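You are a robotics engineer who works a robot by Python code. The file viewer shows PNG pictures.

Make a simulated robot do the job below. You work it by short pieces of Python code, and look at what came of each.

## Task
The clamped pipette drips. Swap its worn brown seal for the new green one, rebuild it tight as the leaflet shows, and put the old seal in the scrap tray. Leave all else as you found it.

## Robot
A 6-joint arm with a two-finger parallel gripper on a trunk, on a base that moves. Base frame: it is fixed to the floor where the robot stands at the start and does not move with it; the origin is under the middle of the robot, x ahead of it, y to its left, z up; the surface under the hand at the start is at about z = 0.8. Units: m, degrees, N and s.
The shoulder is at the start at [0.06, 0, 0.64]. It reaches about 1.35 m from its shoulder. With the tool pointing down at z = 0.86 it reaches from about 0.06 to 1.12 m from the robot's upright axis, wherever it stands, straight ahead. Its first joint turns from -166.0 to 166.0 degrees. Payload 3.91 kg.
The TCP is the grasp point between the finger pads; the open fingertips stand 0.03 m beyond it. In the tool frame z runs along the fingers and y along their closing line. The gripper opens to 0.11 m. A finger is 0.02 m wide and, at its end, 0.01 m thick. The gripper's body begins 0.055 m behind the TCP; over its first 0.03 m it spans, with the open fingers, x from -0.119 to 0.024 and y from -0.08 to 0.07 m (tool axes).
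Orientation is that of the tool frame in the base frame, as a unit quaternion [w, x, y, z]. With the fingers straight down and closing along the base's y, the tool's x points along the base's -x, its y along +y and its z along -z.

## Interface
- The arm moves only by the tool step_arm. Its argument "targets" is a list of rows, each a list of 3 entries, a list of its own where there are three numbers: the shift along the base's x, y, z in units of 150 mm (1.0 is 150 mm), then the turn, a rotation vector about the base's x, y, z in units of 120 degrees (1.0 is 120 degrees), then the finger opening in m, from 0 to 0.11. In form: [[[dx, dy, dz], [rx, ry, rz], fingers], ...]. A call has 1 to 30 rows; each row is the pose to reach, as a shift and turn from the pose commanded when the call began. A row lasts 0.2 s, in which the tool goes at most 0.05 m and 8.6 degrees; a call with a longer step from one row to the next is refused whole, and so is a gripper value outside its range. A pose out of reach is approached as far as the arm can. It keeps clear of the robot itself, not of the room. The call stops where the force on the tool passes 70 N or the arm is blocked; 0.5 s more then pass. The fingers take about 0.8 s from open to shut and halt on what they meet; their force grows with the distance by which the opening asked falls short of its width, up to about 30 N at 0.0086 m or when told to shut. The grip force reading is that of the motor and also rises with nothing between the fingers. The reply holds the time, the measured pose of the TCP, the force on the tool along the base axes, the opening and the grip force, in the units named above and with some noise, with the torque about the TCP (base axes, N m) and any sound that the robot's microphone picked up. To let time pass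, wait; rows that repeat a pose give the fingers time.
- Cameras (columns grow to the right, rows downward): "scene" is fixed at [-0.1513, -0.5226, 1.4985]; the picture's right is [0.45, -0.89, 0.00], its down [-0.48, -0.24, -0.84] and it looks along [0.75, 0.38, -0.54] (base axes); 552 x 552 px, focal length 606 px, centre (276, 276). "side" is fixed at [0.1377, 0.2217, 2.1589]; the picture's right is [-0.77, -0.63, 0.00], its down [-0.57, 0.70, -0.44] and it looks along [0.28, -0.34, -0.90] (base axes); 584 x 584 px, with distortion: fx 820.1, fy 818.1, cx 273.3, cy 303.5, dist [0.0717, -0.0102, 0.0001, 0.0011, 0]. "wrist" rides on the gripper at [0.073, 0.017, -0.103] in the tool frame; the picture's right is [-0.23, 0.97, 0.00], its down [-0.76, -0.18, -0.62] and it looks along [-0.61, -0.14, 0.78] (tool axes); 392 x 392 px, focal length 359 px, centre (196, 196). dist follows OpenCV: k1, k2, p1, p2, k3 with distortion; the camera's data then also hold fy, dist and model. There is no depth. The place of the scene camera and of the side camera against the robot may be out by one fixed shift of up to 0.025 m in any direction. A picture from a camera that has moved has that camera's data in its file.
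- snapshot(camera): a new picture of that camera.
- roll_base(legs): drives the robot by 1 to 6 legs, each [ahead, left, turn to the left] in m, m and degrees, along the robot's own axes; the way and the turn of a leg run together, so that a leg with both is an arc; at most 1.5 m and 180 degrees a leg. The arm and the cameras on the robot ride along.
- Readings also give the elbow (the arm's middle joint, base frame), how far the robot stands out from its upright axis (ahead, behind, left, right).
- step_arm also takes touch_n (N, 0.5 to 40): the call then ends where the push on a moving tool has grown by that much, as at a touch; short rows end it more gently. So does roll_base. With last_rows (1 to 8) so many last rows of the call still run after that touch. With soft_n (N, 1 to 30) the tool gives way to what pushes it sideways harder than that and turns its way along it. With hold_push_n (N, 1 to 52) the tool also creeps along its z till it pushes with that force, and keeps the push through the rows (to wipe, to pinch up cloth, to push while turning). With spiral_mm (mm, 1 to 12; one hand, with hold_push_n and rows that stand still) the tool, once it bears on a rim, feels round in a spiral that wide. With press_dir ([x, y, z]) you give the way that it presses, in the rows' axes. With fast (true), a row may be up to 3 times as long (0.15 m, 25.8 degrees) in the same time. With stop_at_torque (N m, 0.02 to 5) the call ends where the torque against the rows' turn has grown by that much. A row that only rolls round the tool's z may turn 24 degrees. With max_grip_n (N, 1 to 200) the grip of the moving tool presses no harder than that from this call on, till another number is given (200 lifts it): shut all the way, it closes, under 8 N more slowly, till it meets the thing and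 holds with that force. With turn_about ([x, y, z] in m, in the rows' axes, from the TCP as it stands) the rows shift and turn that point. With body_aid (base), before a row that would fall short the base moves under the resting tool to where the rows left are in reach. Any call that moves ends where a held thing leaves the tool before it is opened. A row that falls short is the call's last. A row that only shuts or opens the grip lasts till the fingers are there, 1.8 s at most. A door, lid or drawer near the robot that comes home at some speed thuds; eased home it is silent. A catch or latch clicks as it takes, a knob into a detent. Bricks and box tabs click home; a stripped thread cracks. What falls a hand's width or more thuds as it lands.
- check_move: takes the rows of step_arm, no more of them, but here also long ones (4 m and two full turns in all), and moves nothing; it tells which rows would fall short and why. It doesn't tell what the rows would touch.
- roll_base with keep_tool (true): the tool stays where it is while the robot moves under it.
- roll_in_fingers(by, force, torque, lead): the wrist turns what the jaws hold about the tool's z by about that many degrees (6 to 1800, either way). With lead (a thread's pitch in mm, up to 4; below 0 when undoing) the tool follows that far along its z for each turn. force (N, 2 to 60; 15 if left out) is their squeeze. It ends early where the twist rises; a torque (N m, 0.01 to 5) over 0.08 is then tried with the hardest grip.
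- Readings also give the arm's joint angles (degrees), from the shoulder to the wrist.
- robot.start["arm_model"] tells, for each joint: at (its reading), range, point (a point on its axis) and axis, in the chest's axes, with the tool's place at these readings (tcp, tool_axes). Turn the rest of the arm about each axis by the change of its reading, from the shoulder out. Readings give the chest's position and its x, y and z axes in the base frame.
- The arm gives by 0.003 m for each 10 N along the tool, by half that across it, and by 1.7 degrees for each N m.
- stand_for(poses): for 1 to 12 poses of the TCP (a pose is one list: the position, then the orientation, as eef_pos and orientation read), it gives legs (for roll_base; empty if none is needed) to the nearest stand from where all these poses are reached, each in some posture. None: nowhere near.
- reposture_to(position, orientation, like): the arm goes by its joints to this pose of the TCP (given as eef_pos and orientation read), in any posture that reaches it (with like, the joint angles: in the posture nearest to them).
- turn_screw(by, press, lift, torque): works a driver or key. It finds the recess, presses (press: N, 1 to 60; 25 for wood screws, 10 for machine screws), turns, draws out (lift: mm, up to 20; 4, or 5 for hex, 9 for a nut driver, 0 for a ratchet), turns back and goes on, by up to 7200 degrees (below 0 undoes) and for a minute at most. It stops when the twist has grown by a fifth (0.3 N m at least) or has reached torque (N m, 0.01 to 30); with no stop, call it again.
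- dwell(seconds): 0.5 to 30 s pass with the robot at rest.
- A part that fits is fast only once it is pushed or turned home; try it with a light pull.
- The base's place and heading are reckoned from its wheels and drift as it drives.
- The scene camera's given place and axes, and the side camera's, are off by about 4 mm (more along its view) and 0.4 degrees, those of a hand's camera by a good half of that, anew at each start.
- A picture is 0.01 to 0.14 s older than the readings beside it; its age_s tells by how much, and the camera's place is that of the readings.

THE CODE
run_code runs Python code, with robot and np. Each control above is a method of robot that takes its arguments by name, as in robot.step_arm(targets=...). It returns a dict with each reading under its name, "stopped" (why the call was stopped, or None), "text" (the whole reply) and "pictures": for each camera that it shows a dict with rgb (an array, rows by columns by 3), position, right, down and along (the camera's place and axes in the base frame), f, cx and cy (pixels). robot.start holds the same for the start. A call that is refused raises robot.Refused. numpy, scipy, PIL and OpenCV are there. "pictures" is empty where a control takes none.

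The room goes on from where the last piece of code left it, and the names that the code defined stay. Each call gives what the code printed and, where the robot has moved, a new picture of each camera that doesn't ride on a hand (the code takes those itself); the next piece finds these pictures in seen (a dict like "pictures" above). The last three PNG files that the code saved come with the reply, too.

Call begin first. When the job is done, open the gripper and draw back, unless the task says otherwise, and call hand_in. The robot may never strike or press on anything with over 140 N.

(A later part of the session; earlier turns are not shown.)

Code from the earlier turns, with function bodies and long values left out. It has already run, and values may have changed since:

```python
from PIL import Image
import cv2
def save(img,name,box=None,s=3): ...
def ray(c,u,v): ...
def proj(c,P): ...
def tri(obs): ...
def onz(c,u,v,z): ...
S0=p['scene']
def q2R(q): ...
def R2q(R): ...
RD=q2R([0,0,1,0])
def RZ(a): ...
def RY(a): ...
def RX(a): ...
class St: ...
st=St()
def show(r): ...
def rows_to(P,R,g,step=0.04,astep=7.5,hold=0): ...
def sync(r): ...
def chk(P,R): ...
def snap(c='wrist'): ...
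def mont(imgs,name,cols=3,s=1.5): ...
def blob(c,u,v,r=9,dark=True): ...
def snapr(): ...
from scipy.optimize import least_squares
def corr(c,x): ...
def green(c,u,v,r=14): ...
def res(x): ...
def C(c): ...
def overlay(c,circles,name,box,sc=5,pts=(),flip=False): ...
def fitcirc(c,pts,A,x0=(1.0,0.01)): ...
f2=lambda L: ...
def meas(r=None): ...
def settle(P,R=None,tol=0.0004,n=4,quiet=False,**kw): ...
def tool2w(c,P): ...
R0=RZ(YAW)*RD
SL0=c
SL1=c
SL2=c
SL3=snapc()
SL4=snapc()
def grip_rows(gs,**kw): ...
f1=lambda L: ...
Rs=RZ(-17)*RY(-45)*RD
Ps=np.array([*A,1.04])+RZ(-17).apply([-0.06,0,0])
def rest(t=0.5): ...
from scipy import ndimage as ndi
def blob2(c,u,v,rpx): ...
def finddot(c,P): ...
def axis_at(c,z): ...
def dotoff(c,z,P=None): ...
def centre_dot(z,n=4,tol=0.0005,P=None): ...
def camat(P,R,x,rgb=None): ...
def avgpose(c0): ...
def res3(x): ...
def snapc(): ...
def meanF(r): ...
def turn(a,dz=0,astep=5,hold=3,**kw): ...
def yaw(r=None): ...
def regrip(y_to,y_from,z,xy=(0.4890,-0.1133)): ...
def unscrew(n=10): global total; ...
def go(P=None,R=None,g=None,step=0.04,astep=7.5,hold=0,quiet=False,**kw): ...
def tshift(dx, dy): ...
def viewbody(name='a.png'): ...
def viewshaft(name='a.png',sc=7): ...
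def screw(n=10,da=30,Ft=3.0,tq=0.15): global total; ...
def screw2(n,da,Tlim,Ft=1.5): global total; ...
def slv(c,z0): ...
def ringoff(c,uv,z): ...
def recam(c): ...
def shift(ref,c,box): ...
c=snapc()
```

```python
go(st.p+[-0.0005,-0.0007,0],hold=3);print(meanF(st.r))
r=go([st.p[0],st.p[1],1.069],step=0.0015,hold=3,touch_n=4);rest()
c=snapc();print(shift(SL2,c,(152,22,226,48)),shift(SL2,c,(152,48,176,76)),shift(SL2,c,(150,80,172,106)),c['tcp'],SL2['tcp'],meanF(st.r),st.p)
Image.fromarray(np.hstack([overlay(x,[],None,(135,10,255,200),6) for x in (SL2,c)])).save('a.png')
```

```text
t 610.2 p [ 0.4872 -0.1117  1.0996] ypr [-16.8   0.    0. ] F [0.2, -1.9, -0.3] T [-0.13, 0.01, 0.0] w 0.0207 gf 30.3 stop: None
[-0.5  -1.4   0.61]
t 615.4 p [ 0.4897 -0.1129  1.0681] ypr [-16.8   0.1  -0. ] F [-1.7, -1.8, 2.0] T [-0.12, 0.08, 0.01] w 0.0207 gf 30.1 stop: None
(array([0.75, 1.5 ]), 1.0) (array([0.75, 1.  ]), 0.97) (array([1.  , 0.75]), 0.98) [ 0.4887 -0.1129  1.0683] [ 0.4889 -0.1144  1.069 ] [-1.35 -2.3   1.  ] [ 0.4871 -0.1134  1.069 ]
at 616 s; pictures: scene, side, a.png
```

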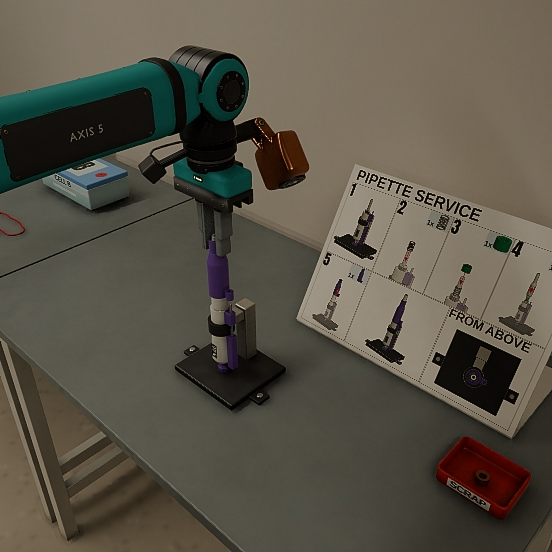

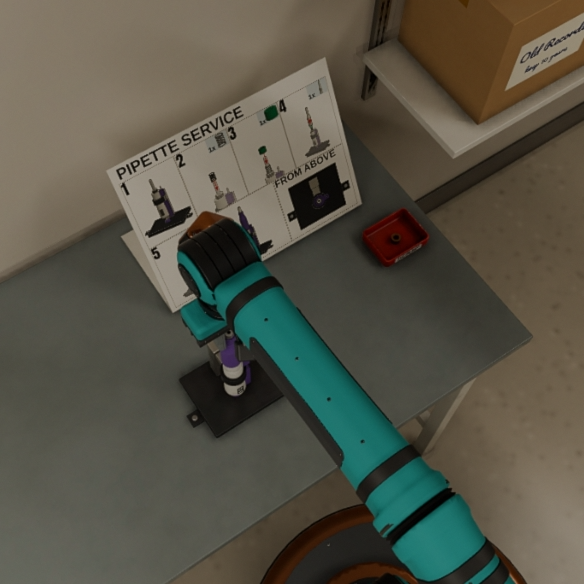

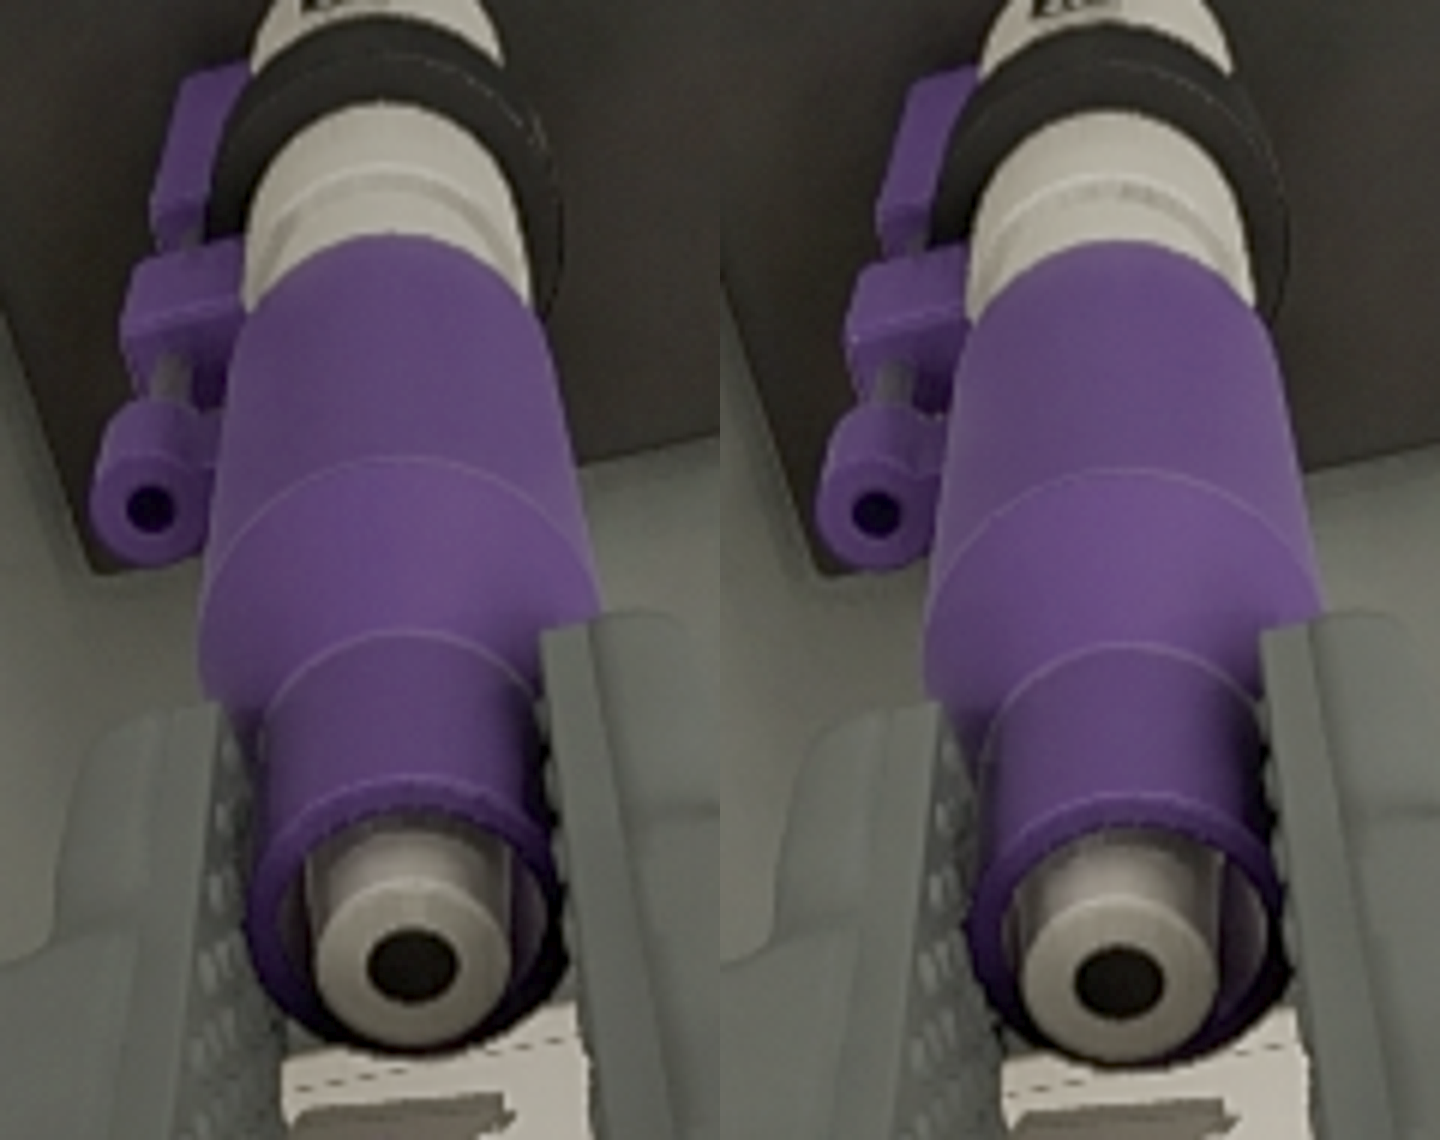

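```python
go(st.p+[-0.0004,-0.0008,0],hold=3);print(meanF(st.r))
for dz in [0.006,0.004,0.004,0.004,0.003]:
    F=meanF(st.r)
    r=go(st.p+[F[0]*0.00015,F[1]*0.00015,-dz],step=0.001,hold=3,touch_n=6);print(meanF(r),st.p)
    if r['stopped'] or 'heard' in r['text']:break
rest();c=snapc()
Image.fromarray(np.hstack([overlay(x,[],None,(135,20,255,230),5) for x in (SL1,c)])).save('a.png')
```

```text
t 616.8 p [ 0.4894 -0.113   1.068 ] ypr [-16.7   0.    0.1] F [-1.2, -0.3, 0.1] T [-0.07, 0.0, -0.03] w 0.0207 gf 29.7 stop: None
[-0.23 -1.19 -0.17]
t 619.0 p [ 0.4863 -0.1135  1.0626] ypr [-17.   -0.1   0.2] F [0.2, 0.8, -0.8] T [-0.01, -0.01, -0.04] w 0.0207 gf 30.3 stop: None
[-0.08 -0.22  0.22] [ 0.4866 -0.1143  1.063 ]
t 620.8 p [ 0.4873 -0.1125  1.059 ] ypr [-17.   -0.2   0.1] F [0.5, 0.0, -0.1] T [-0.07, -0.09, -0.03] w 0.0207 gf 29.5 stop: None
[ 0.53 -0.51  0.16] [ 0.4866 -0.1144  1.059 ]
t 622.6 p [ 0.4877 -0.1134  1.0544] ypr [-17.   -0.1   0.2] F [-0.1, 0.0, 0.3] T [-0.01, -0.01, 0.04] w 0.0207 gf 29.9 stop: None
[ 0.04 -0.06 -0.24] [ 0.4867 -0.1144  1.055 ]
t 624.4 p [ 0.488  -0.1143  1.0511] ypr [-16.9   0.1   0.5] F [0.1, 0.7, 0.7] T [0.1, -0.02, -0.01] w 0.0207 gf 29.7 stop: None
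[ 0.15  1.33 -0.03] [ 0.4867 -0.1145  1.051 ]
t 626.0 p [ 0.4875 -0.1131  1.0476] ypr [-16.8  -0.1   0.4] F [-0.2, 0.1, -0.3] T [0.0, -0.01, -0.04] w 0.0207 gf 29.8 stop: None
[-0.37 -0.05 -0.34] [ 0.4867 -0.1143  1.048 ]
at 627 s; pictures: scene, side, a.png
```

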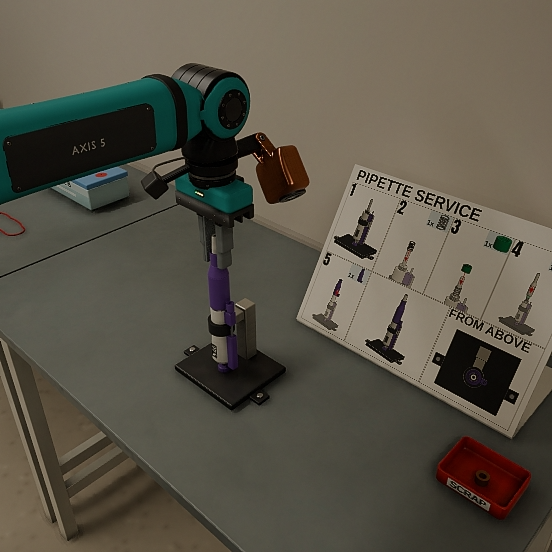

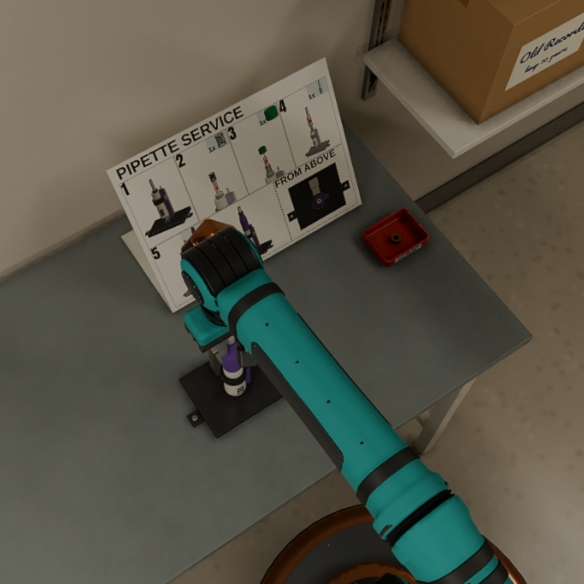

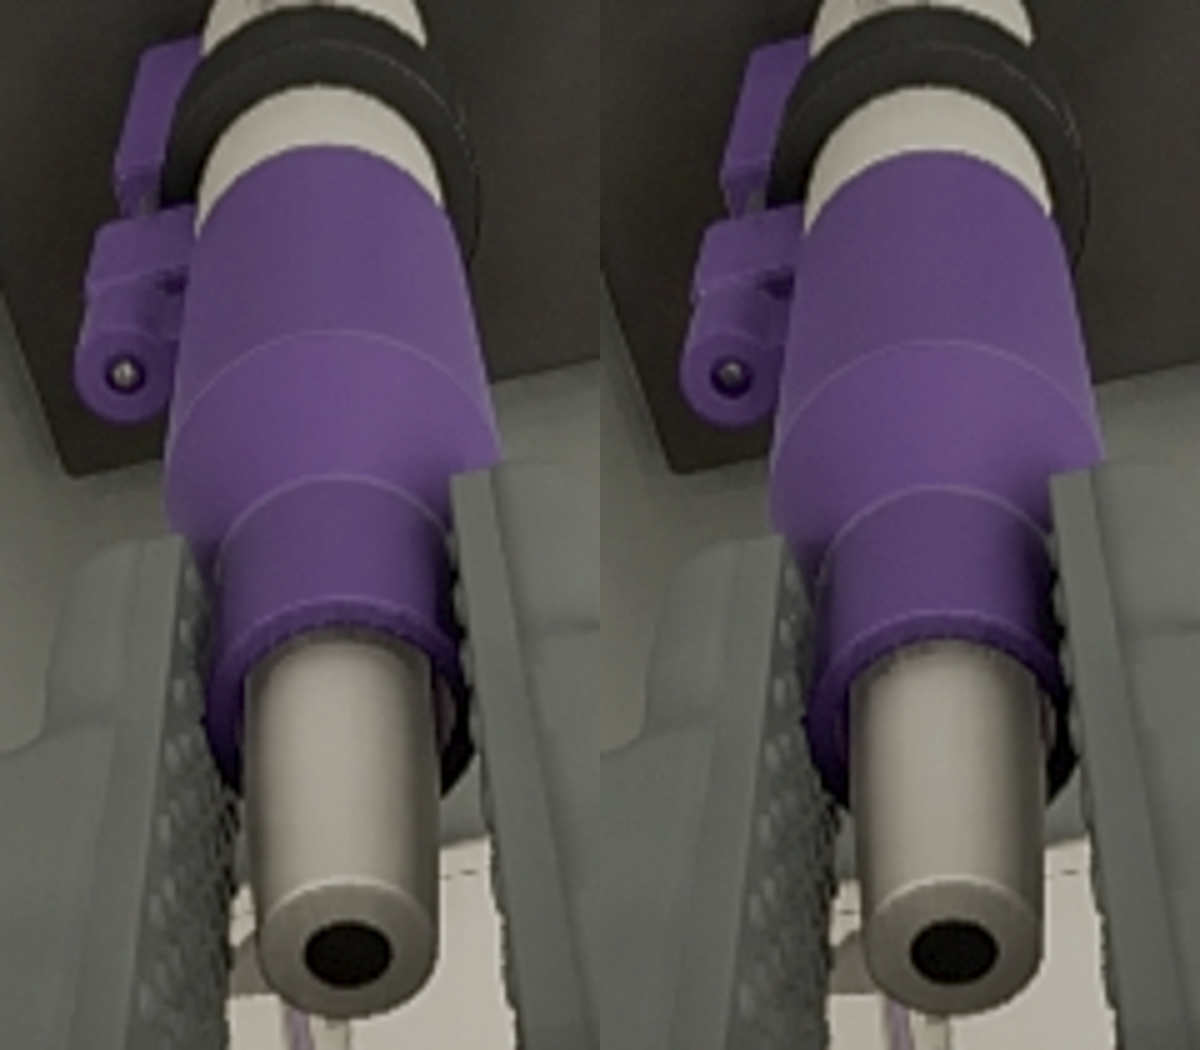

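```python
for i in range(10):
    r=go(st.p+[0,0,-0.001],step=0.001,hold=4);F=meanF(r);print(F,st.p)
    if r['stopped'] or 'heard' in r['text'] or F[2]>16:break
rest();c=snapc();print(meanF(st.r))
Image.fromarray(np.hstack([overlay(x,[],None,(135,20,255,230),5) for x in (SL1,c)])).save('a.png')
```

```text
t 627.6 p [ 0.4854 -0.1144  1.0459] ypr [-16.8  -0.1   0.4] F [-0.1, -0.7, -0.8] T [-0.02, -0.01, -0.04] w 0.0207 gf 29.5 stop: None
[ 0.11  0.3  -0.11] [ 0.4867 -0.1143  1.047 ]
t 628.7 p [ 0.4872 -0.1144  1.0456] ypr [-16.8  -0.1   0.4] F [0.1, 0.6, -0.6] T [0.02, -0.03, 0.03] w 0.0207 gf 29.9 stop: None
[-0.07  0.03 -0.24] [ 0.4867 -0.1143  1.046 ]
t 629.8 p [ 0.4872 -0.1139  1.046 ] ypr [-16.8  -0.2   0.3] F [0.6, 2.1, 4.6] T [-0.04, 0.0, 0.02] w 0.0207 gf 30.0 stop: None
   >> heard: snap
[0.7  1.93 3.66] [ 0.4867 -0.1143  1.045 ]
[0.61 2.44 3.77]
at 630 s; pictures: scene, side, a.png
```

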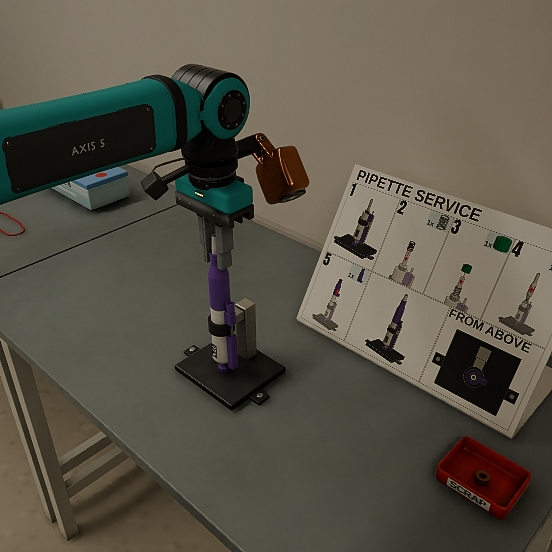

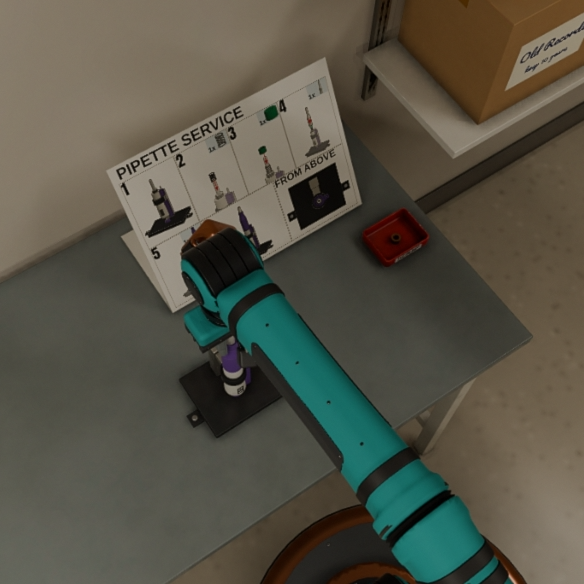

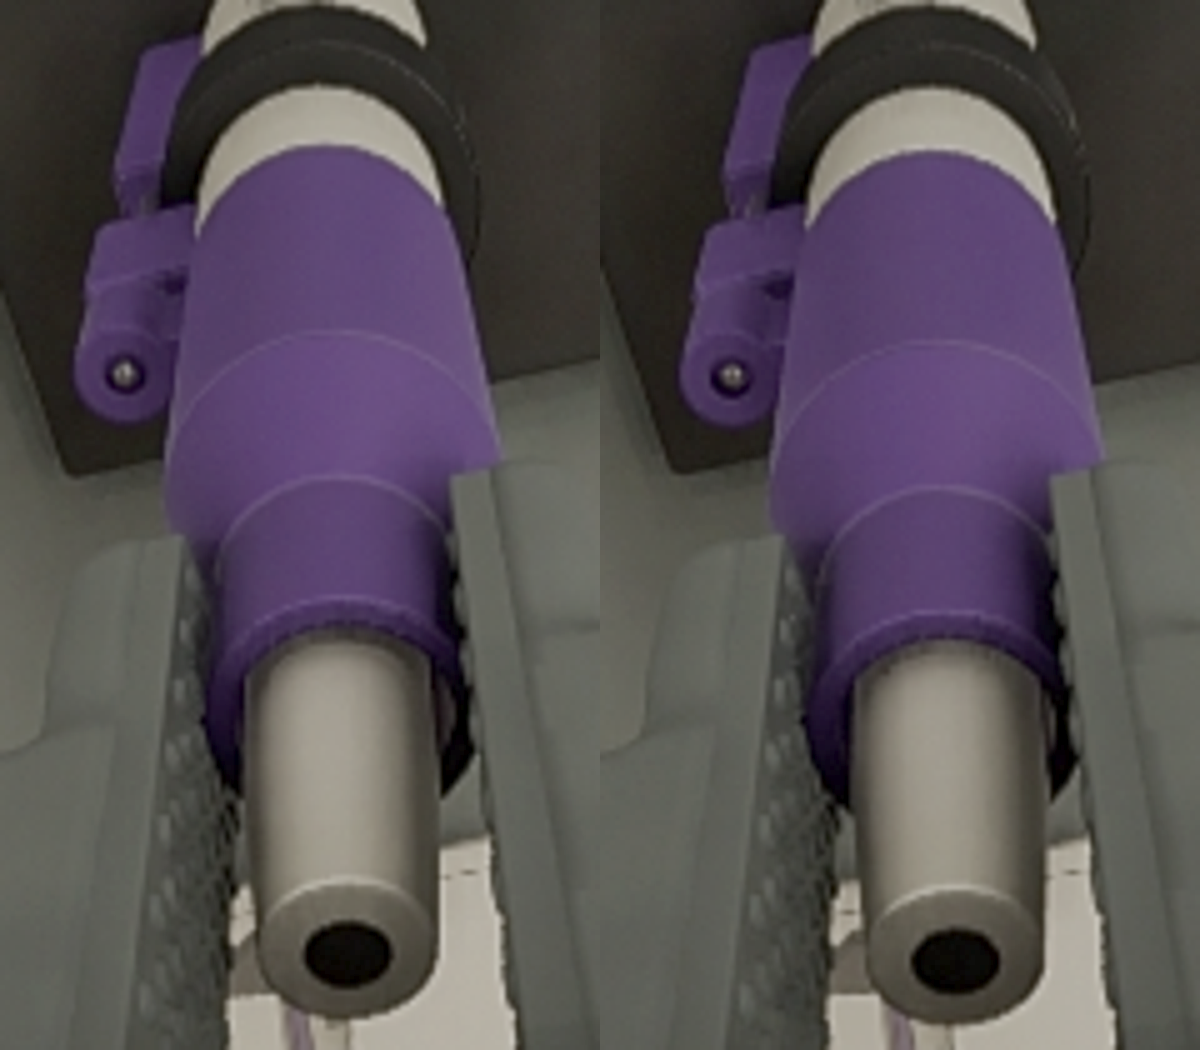

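```python
zh=st.p[2]
r=go(st.p+[0,0.0003,-0.001],hold=4);print(meanF(r))
for i in range(6):
    r=go(st.p+[0,0,0.0008],hold=4);F=meanF(r);print(F,st.p)
    if F[2]<-1.5 or 'heard' in r['text']:break
r=go([st.p[0],st.p[1],zh-0.0005],step=0.0008,hold=4);print(meanF(r))
```

```text
t 631.4 p [ 0.4881 -0.1142  1.0474] ypr [-16.8  -0.1   0.2] F [-4.8, 1.4, 8.4] T [-0.05, 0.02, 0.02] w 0.0207 gf 29.5 stop: None
[-3.36  1.68  7.43]
t 632.5 p [ 0.4881 -0.1142  1.0474] ypr [-16.8  -0.1   0.2] F [-1.0, 1.6, 8.7] T [-0.01, 0.02, -0.02] w 0.0207 gf 29.6 stop: None
[-1.79  2.06  7.97] [ 0.4867 -0.114   1.0448]
t 633.6 p [ 0.4879 -0.1142  1.0474] ypr [-16.8  -0.2   0.3] F [1.1, -1.0, 5.1] T [-0.05, -0.04, -0.01] w 0.0207 gf 29.1 stop: None
[0.92 0.   5.51] [ 0.4867 -0.114   1.0456]
t 634.7 p [ 0.488  -0.1142  1.0476] ypr [-16.8  -0.1   0.2] F [0.1, 1.9, 3.7] T [-0.04, 0.0, 0.02] w 0.0207 gf 29.5 stop: None
[0.36 2.04 2.98] [ 0.4867 -0.114   1.0464]
t 635.8 p [ 0.4881 -0.1142  1.0476] ypr [-16.8  -0.1   0.2] F [-0.8, 2.0, 0.7] T [-0.03, -0.02, 0.02] w 0.0207 gf 29.8 stop: None
[-1.07  2.65  0.12] [ 0.4867 -0.114   1.0472]
t 636.9 p [ 0.4881 -0.1142  1.0476] ypr [-16.8  -0.1   0.2] F [-0.5, 2.9, -0.1] T [-0.06, -0.02, -0.02] w 0.0207 gf 30.1 stop: None
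[-0.62  2.87 -0.23] [ 0.4867 -0.114   1.048 ]
t 638.0 p [ 0.4881 -0.1142  1.0476] ypr [-16.8  -0.1   0.2] F [-0.8, 2.1, -2.5] T [-0.04, -0.02, -0.01] w 0.0207 gf 29.3 stop: None
[-1.05  2.62 -2.6 ] [ 0.4867 -0.114   1.0488]
t 640.1 p [ 0.4879 -0.114   1.0476] ypr [-16.9  -0.2   0.1] F [3.7, -3.8, 8.1] T [-0.11, -0.06, -0.01] w 0.0207 gf 29.5 stop: None
[ 3.67 -2.85  8.04]
at 640 s; pictures: scene, side
```

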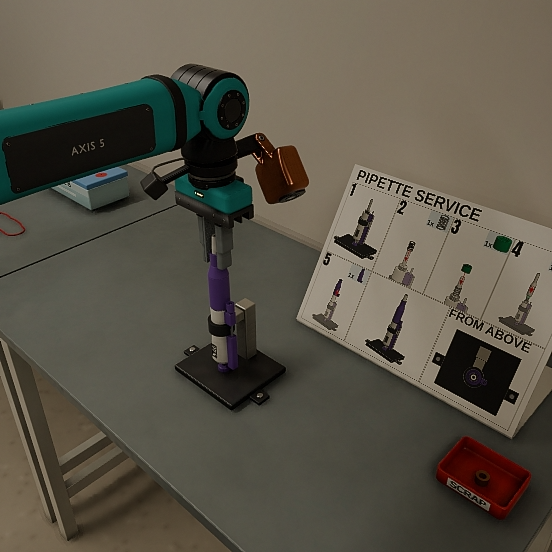

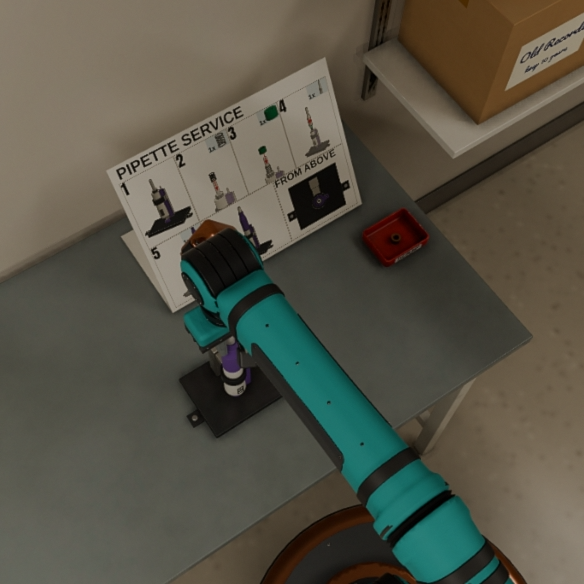

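```python
r=go([st.p[0],st.p[1],1.0462],step=0.0008,hold=3);print(meanF(r))
r=grip_rows([0.018,0.024,0.032,0.045,0.045]);heard='heard' in r['text']
c=snapc();FIN0=c
r=go([st.p[0],st.p[1],1.13],step=0.01);heard|='heard' in r['text']
go([Ps[0],Ps[1],1.13],R0,g=0.11,quiet=True)
go([Ps[0],Ps[1],1.10],Rs,quiet=True)
go([Ps[0],Ps[1],1.02],Rs,hold=4);rest()
SIDE4=snapc();print('heard',heard)
overlay(SIDE4,[],'a.png',(125,0,275,260),4)
Image.fromarray(np.hstack([overlay(x,[],None,(135,20,255,230),4) for x in (SL0,FIN0)])).save('b.png')
```

```text
t 641.4 p [ 0.4879 -0.1141  1.0476] ypr [-16.9  -0.2   0.3] F [1.9, -0.6, 2.5] T [-0.07, -0.05, -0.02] w 0.0207 gf 29.9 stop: None
[ 1.86 -0.81  2.38]
t 642.8 p [ 0.4869 -0.1139  1.0457] ypr [-16.9  -0.1   0.1] F [0.0, 0.2, -0.3] T [0.03, 0.01, 0.0] w 0.0446 gf 0.1 stop: None
t 645.2 p [ 0.4868 -0.1133  1.1297] ypr [-16.9  -0.1   0.1] F [1.2, 0.1, 0.7] T [-0.01, -0.01, 0.01] w 0.0446 gf 0.0 stop: None
t 649.9 p [ 0.4309 -0.0958  1.0183] ypr [-16.4 -45.   -0.3] F [0.1, 0.4, -0.2] T [0.02, 0.0, -0.02] w 0.1095 gf 0.0 stop: None
heard False
at 650 s; pictures: scene, side, a.png, b.png
```

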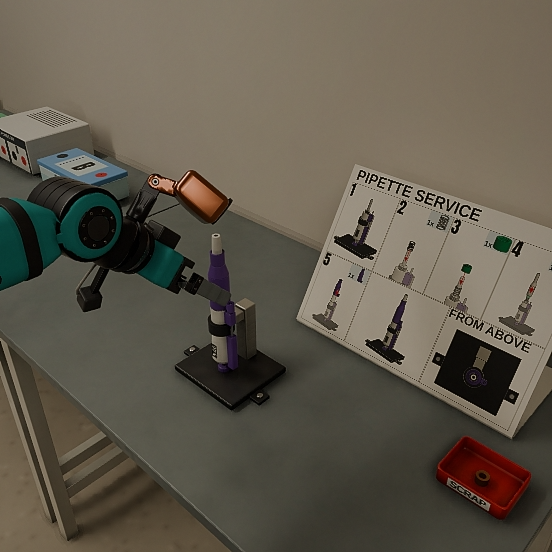

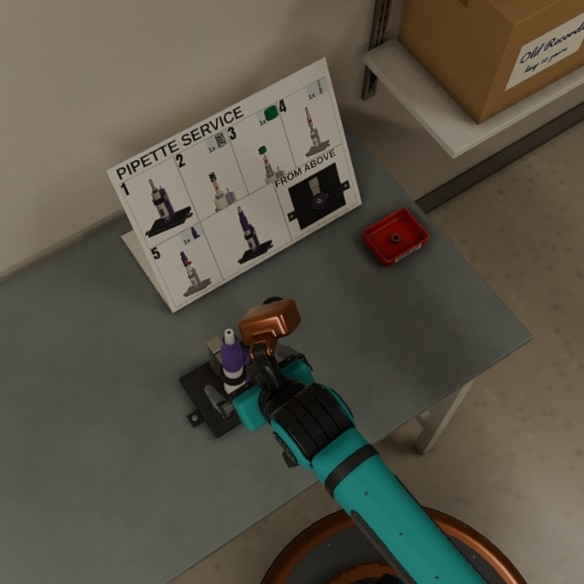

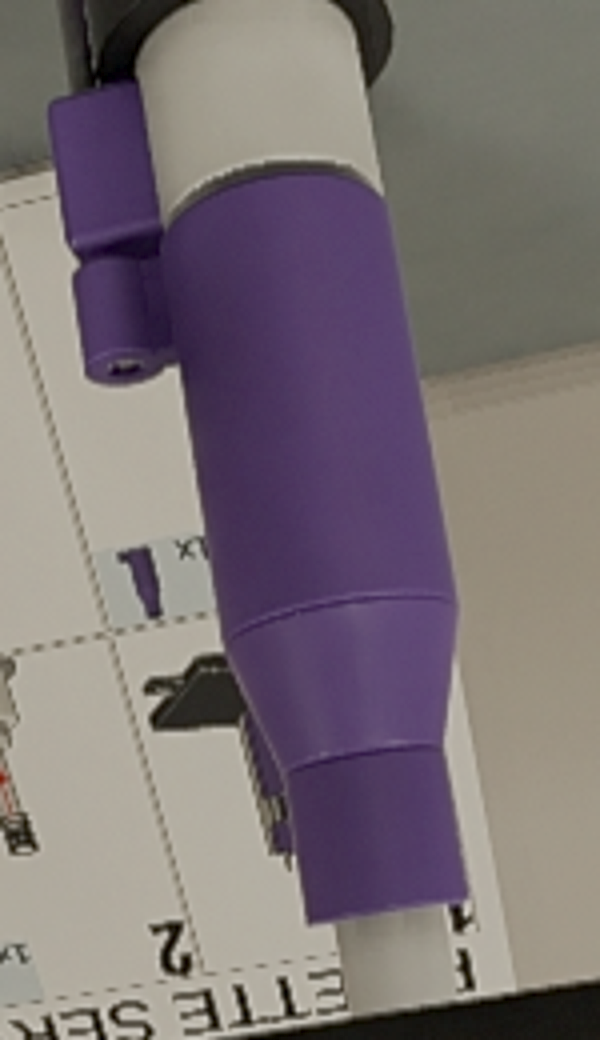

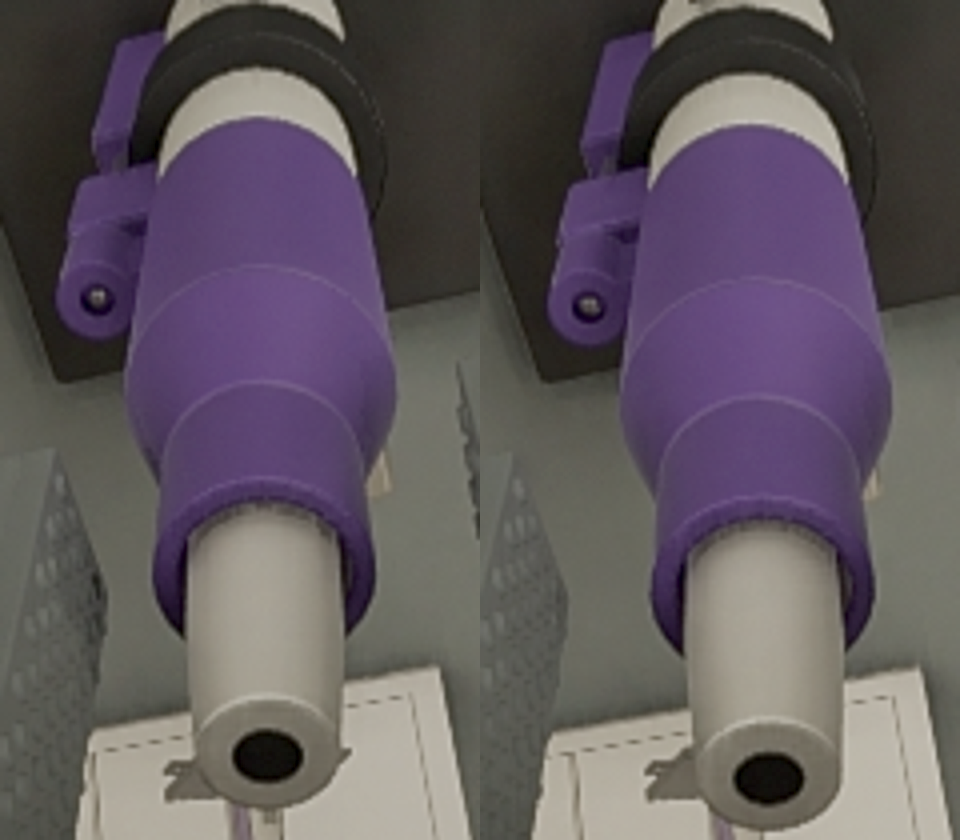

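```python
go([Ps[0],Ps[1],1.11],Rs,quiet=True)
go([Ps[0],Ps[1],1.15],R0,quiet=True)
go([0.56,0.2055,1.15],RD,hold=2)
Ns=[snap('scene') for i in range(3)]
def subshift(a,b,box):
    x0,y0,x1,y1=box
    A_=ndi.gaussian_filter(a.astype(float),(0.7,0.7,0));B_=ndi.gaussian_filter(b.astype(float),(0.7,0.7,0))
    yy,xx=np.mgrid[y0:y1,x0:x1]
    def f(x): return np.concatenate([(ndi.map_coordinates(B_[...,k],[yy+x[1],xx+x[0]],order=3)*x[2]+x[3]-A_[y0:y1,x0:x1,k]).ravel() for k in range(3)])
    return np.round(least_squares(f,[0.01,0.01,1,0],diff_step=None).x[:2],2)
N=np.mean([n['rgb'] for n in Ns],0)
for nm,box in dict(tip=(208,229,226,244),ring=(206,247,228,259),cone=(204,260,232,284),bottom=(207,305,225,316),eye=(225,298,238,308),clamp=(205,320,228,340)).items(): print(nm,subshift(S0['rgb'],N,box))
Image.fromarray(np.hstack([np.array(Image.fromarray(x[225:345,190:262].astype(np.uint8)).resize((576,960),Image.BICUBIC)) for x in (S0['rgb'],N)])).save('a.png')
```

```text
t 656.4 p [0.5598 0.2035 1.1505] ypr [ 0.   0.  -0.1] F [-0.5, 0.3, -0.4] T [0.03, -0.02, 0.02] w 0.1095 gf 0.2 stop: None
tip [-0.01  0.01]
ring [0.   0.01]
cone [-0.   -0.05]
bottom [-0.01  0.  ]
eye [-0.01  0.  ]
clamp [0. 0.]
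at 656 s; pictures: scene, side, a.png
```

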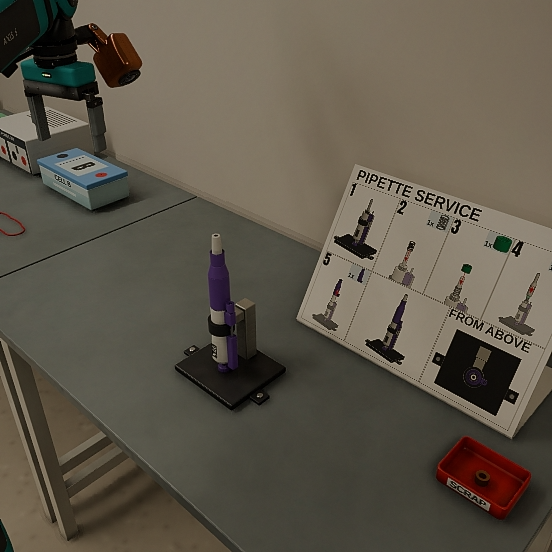

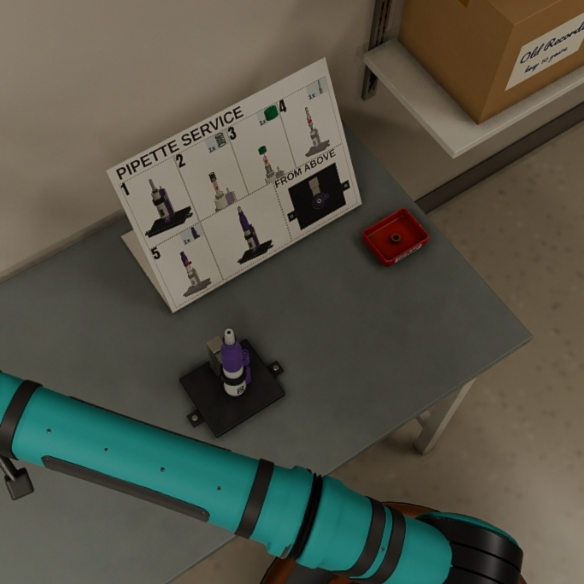

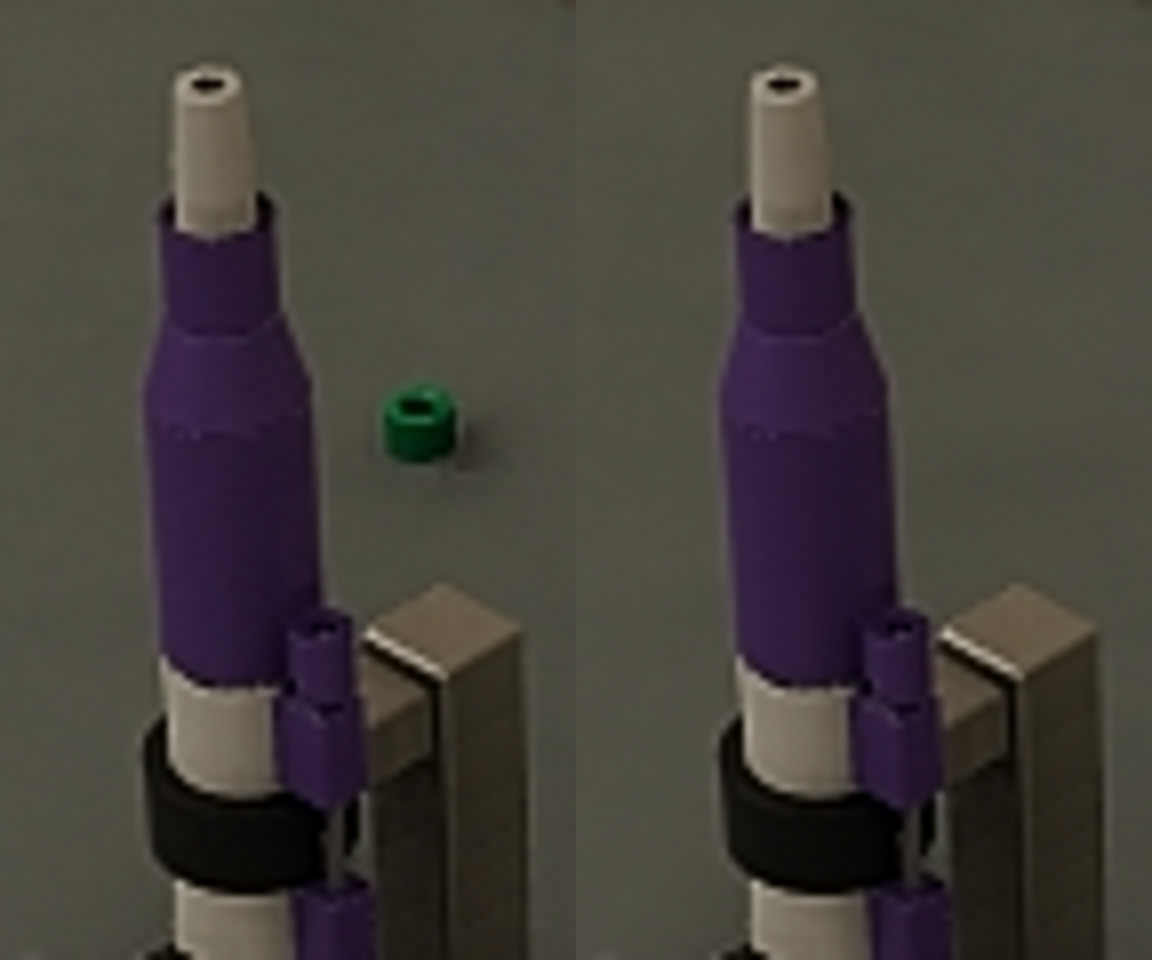

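Request:
hand_in()

```text
Handed in.
```

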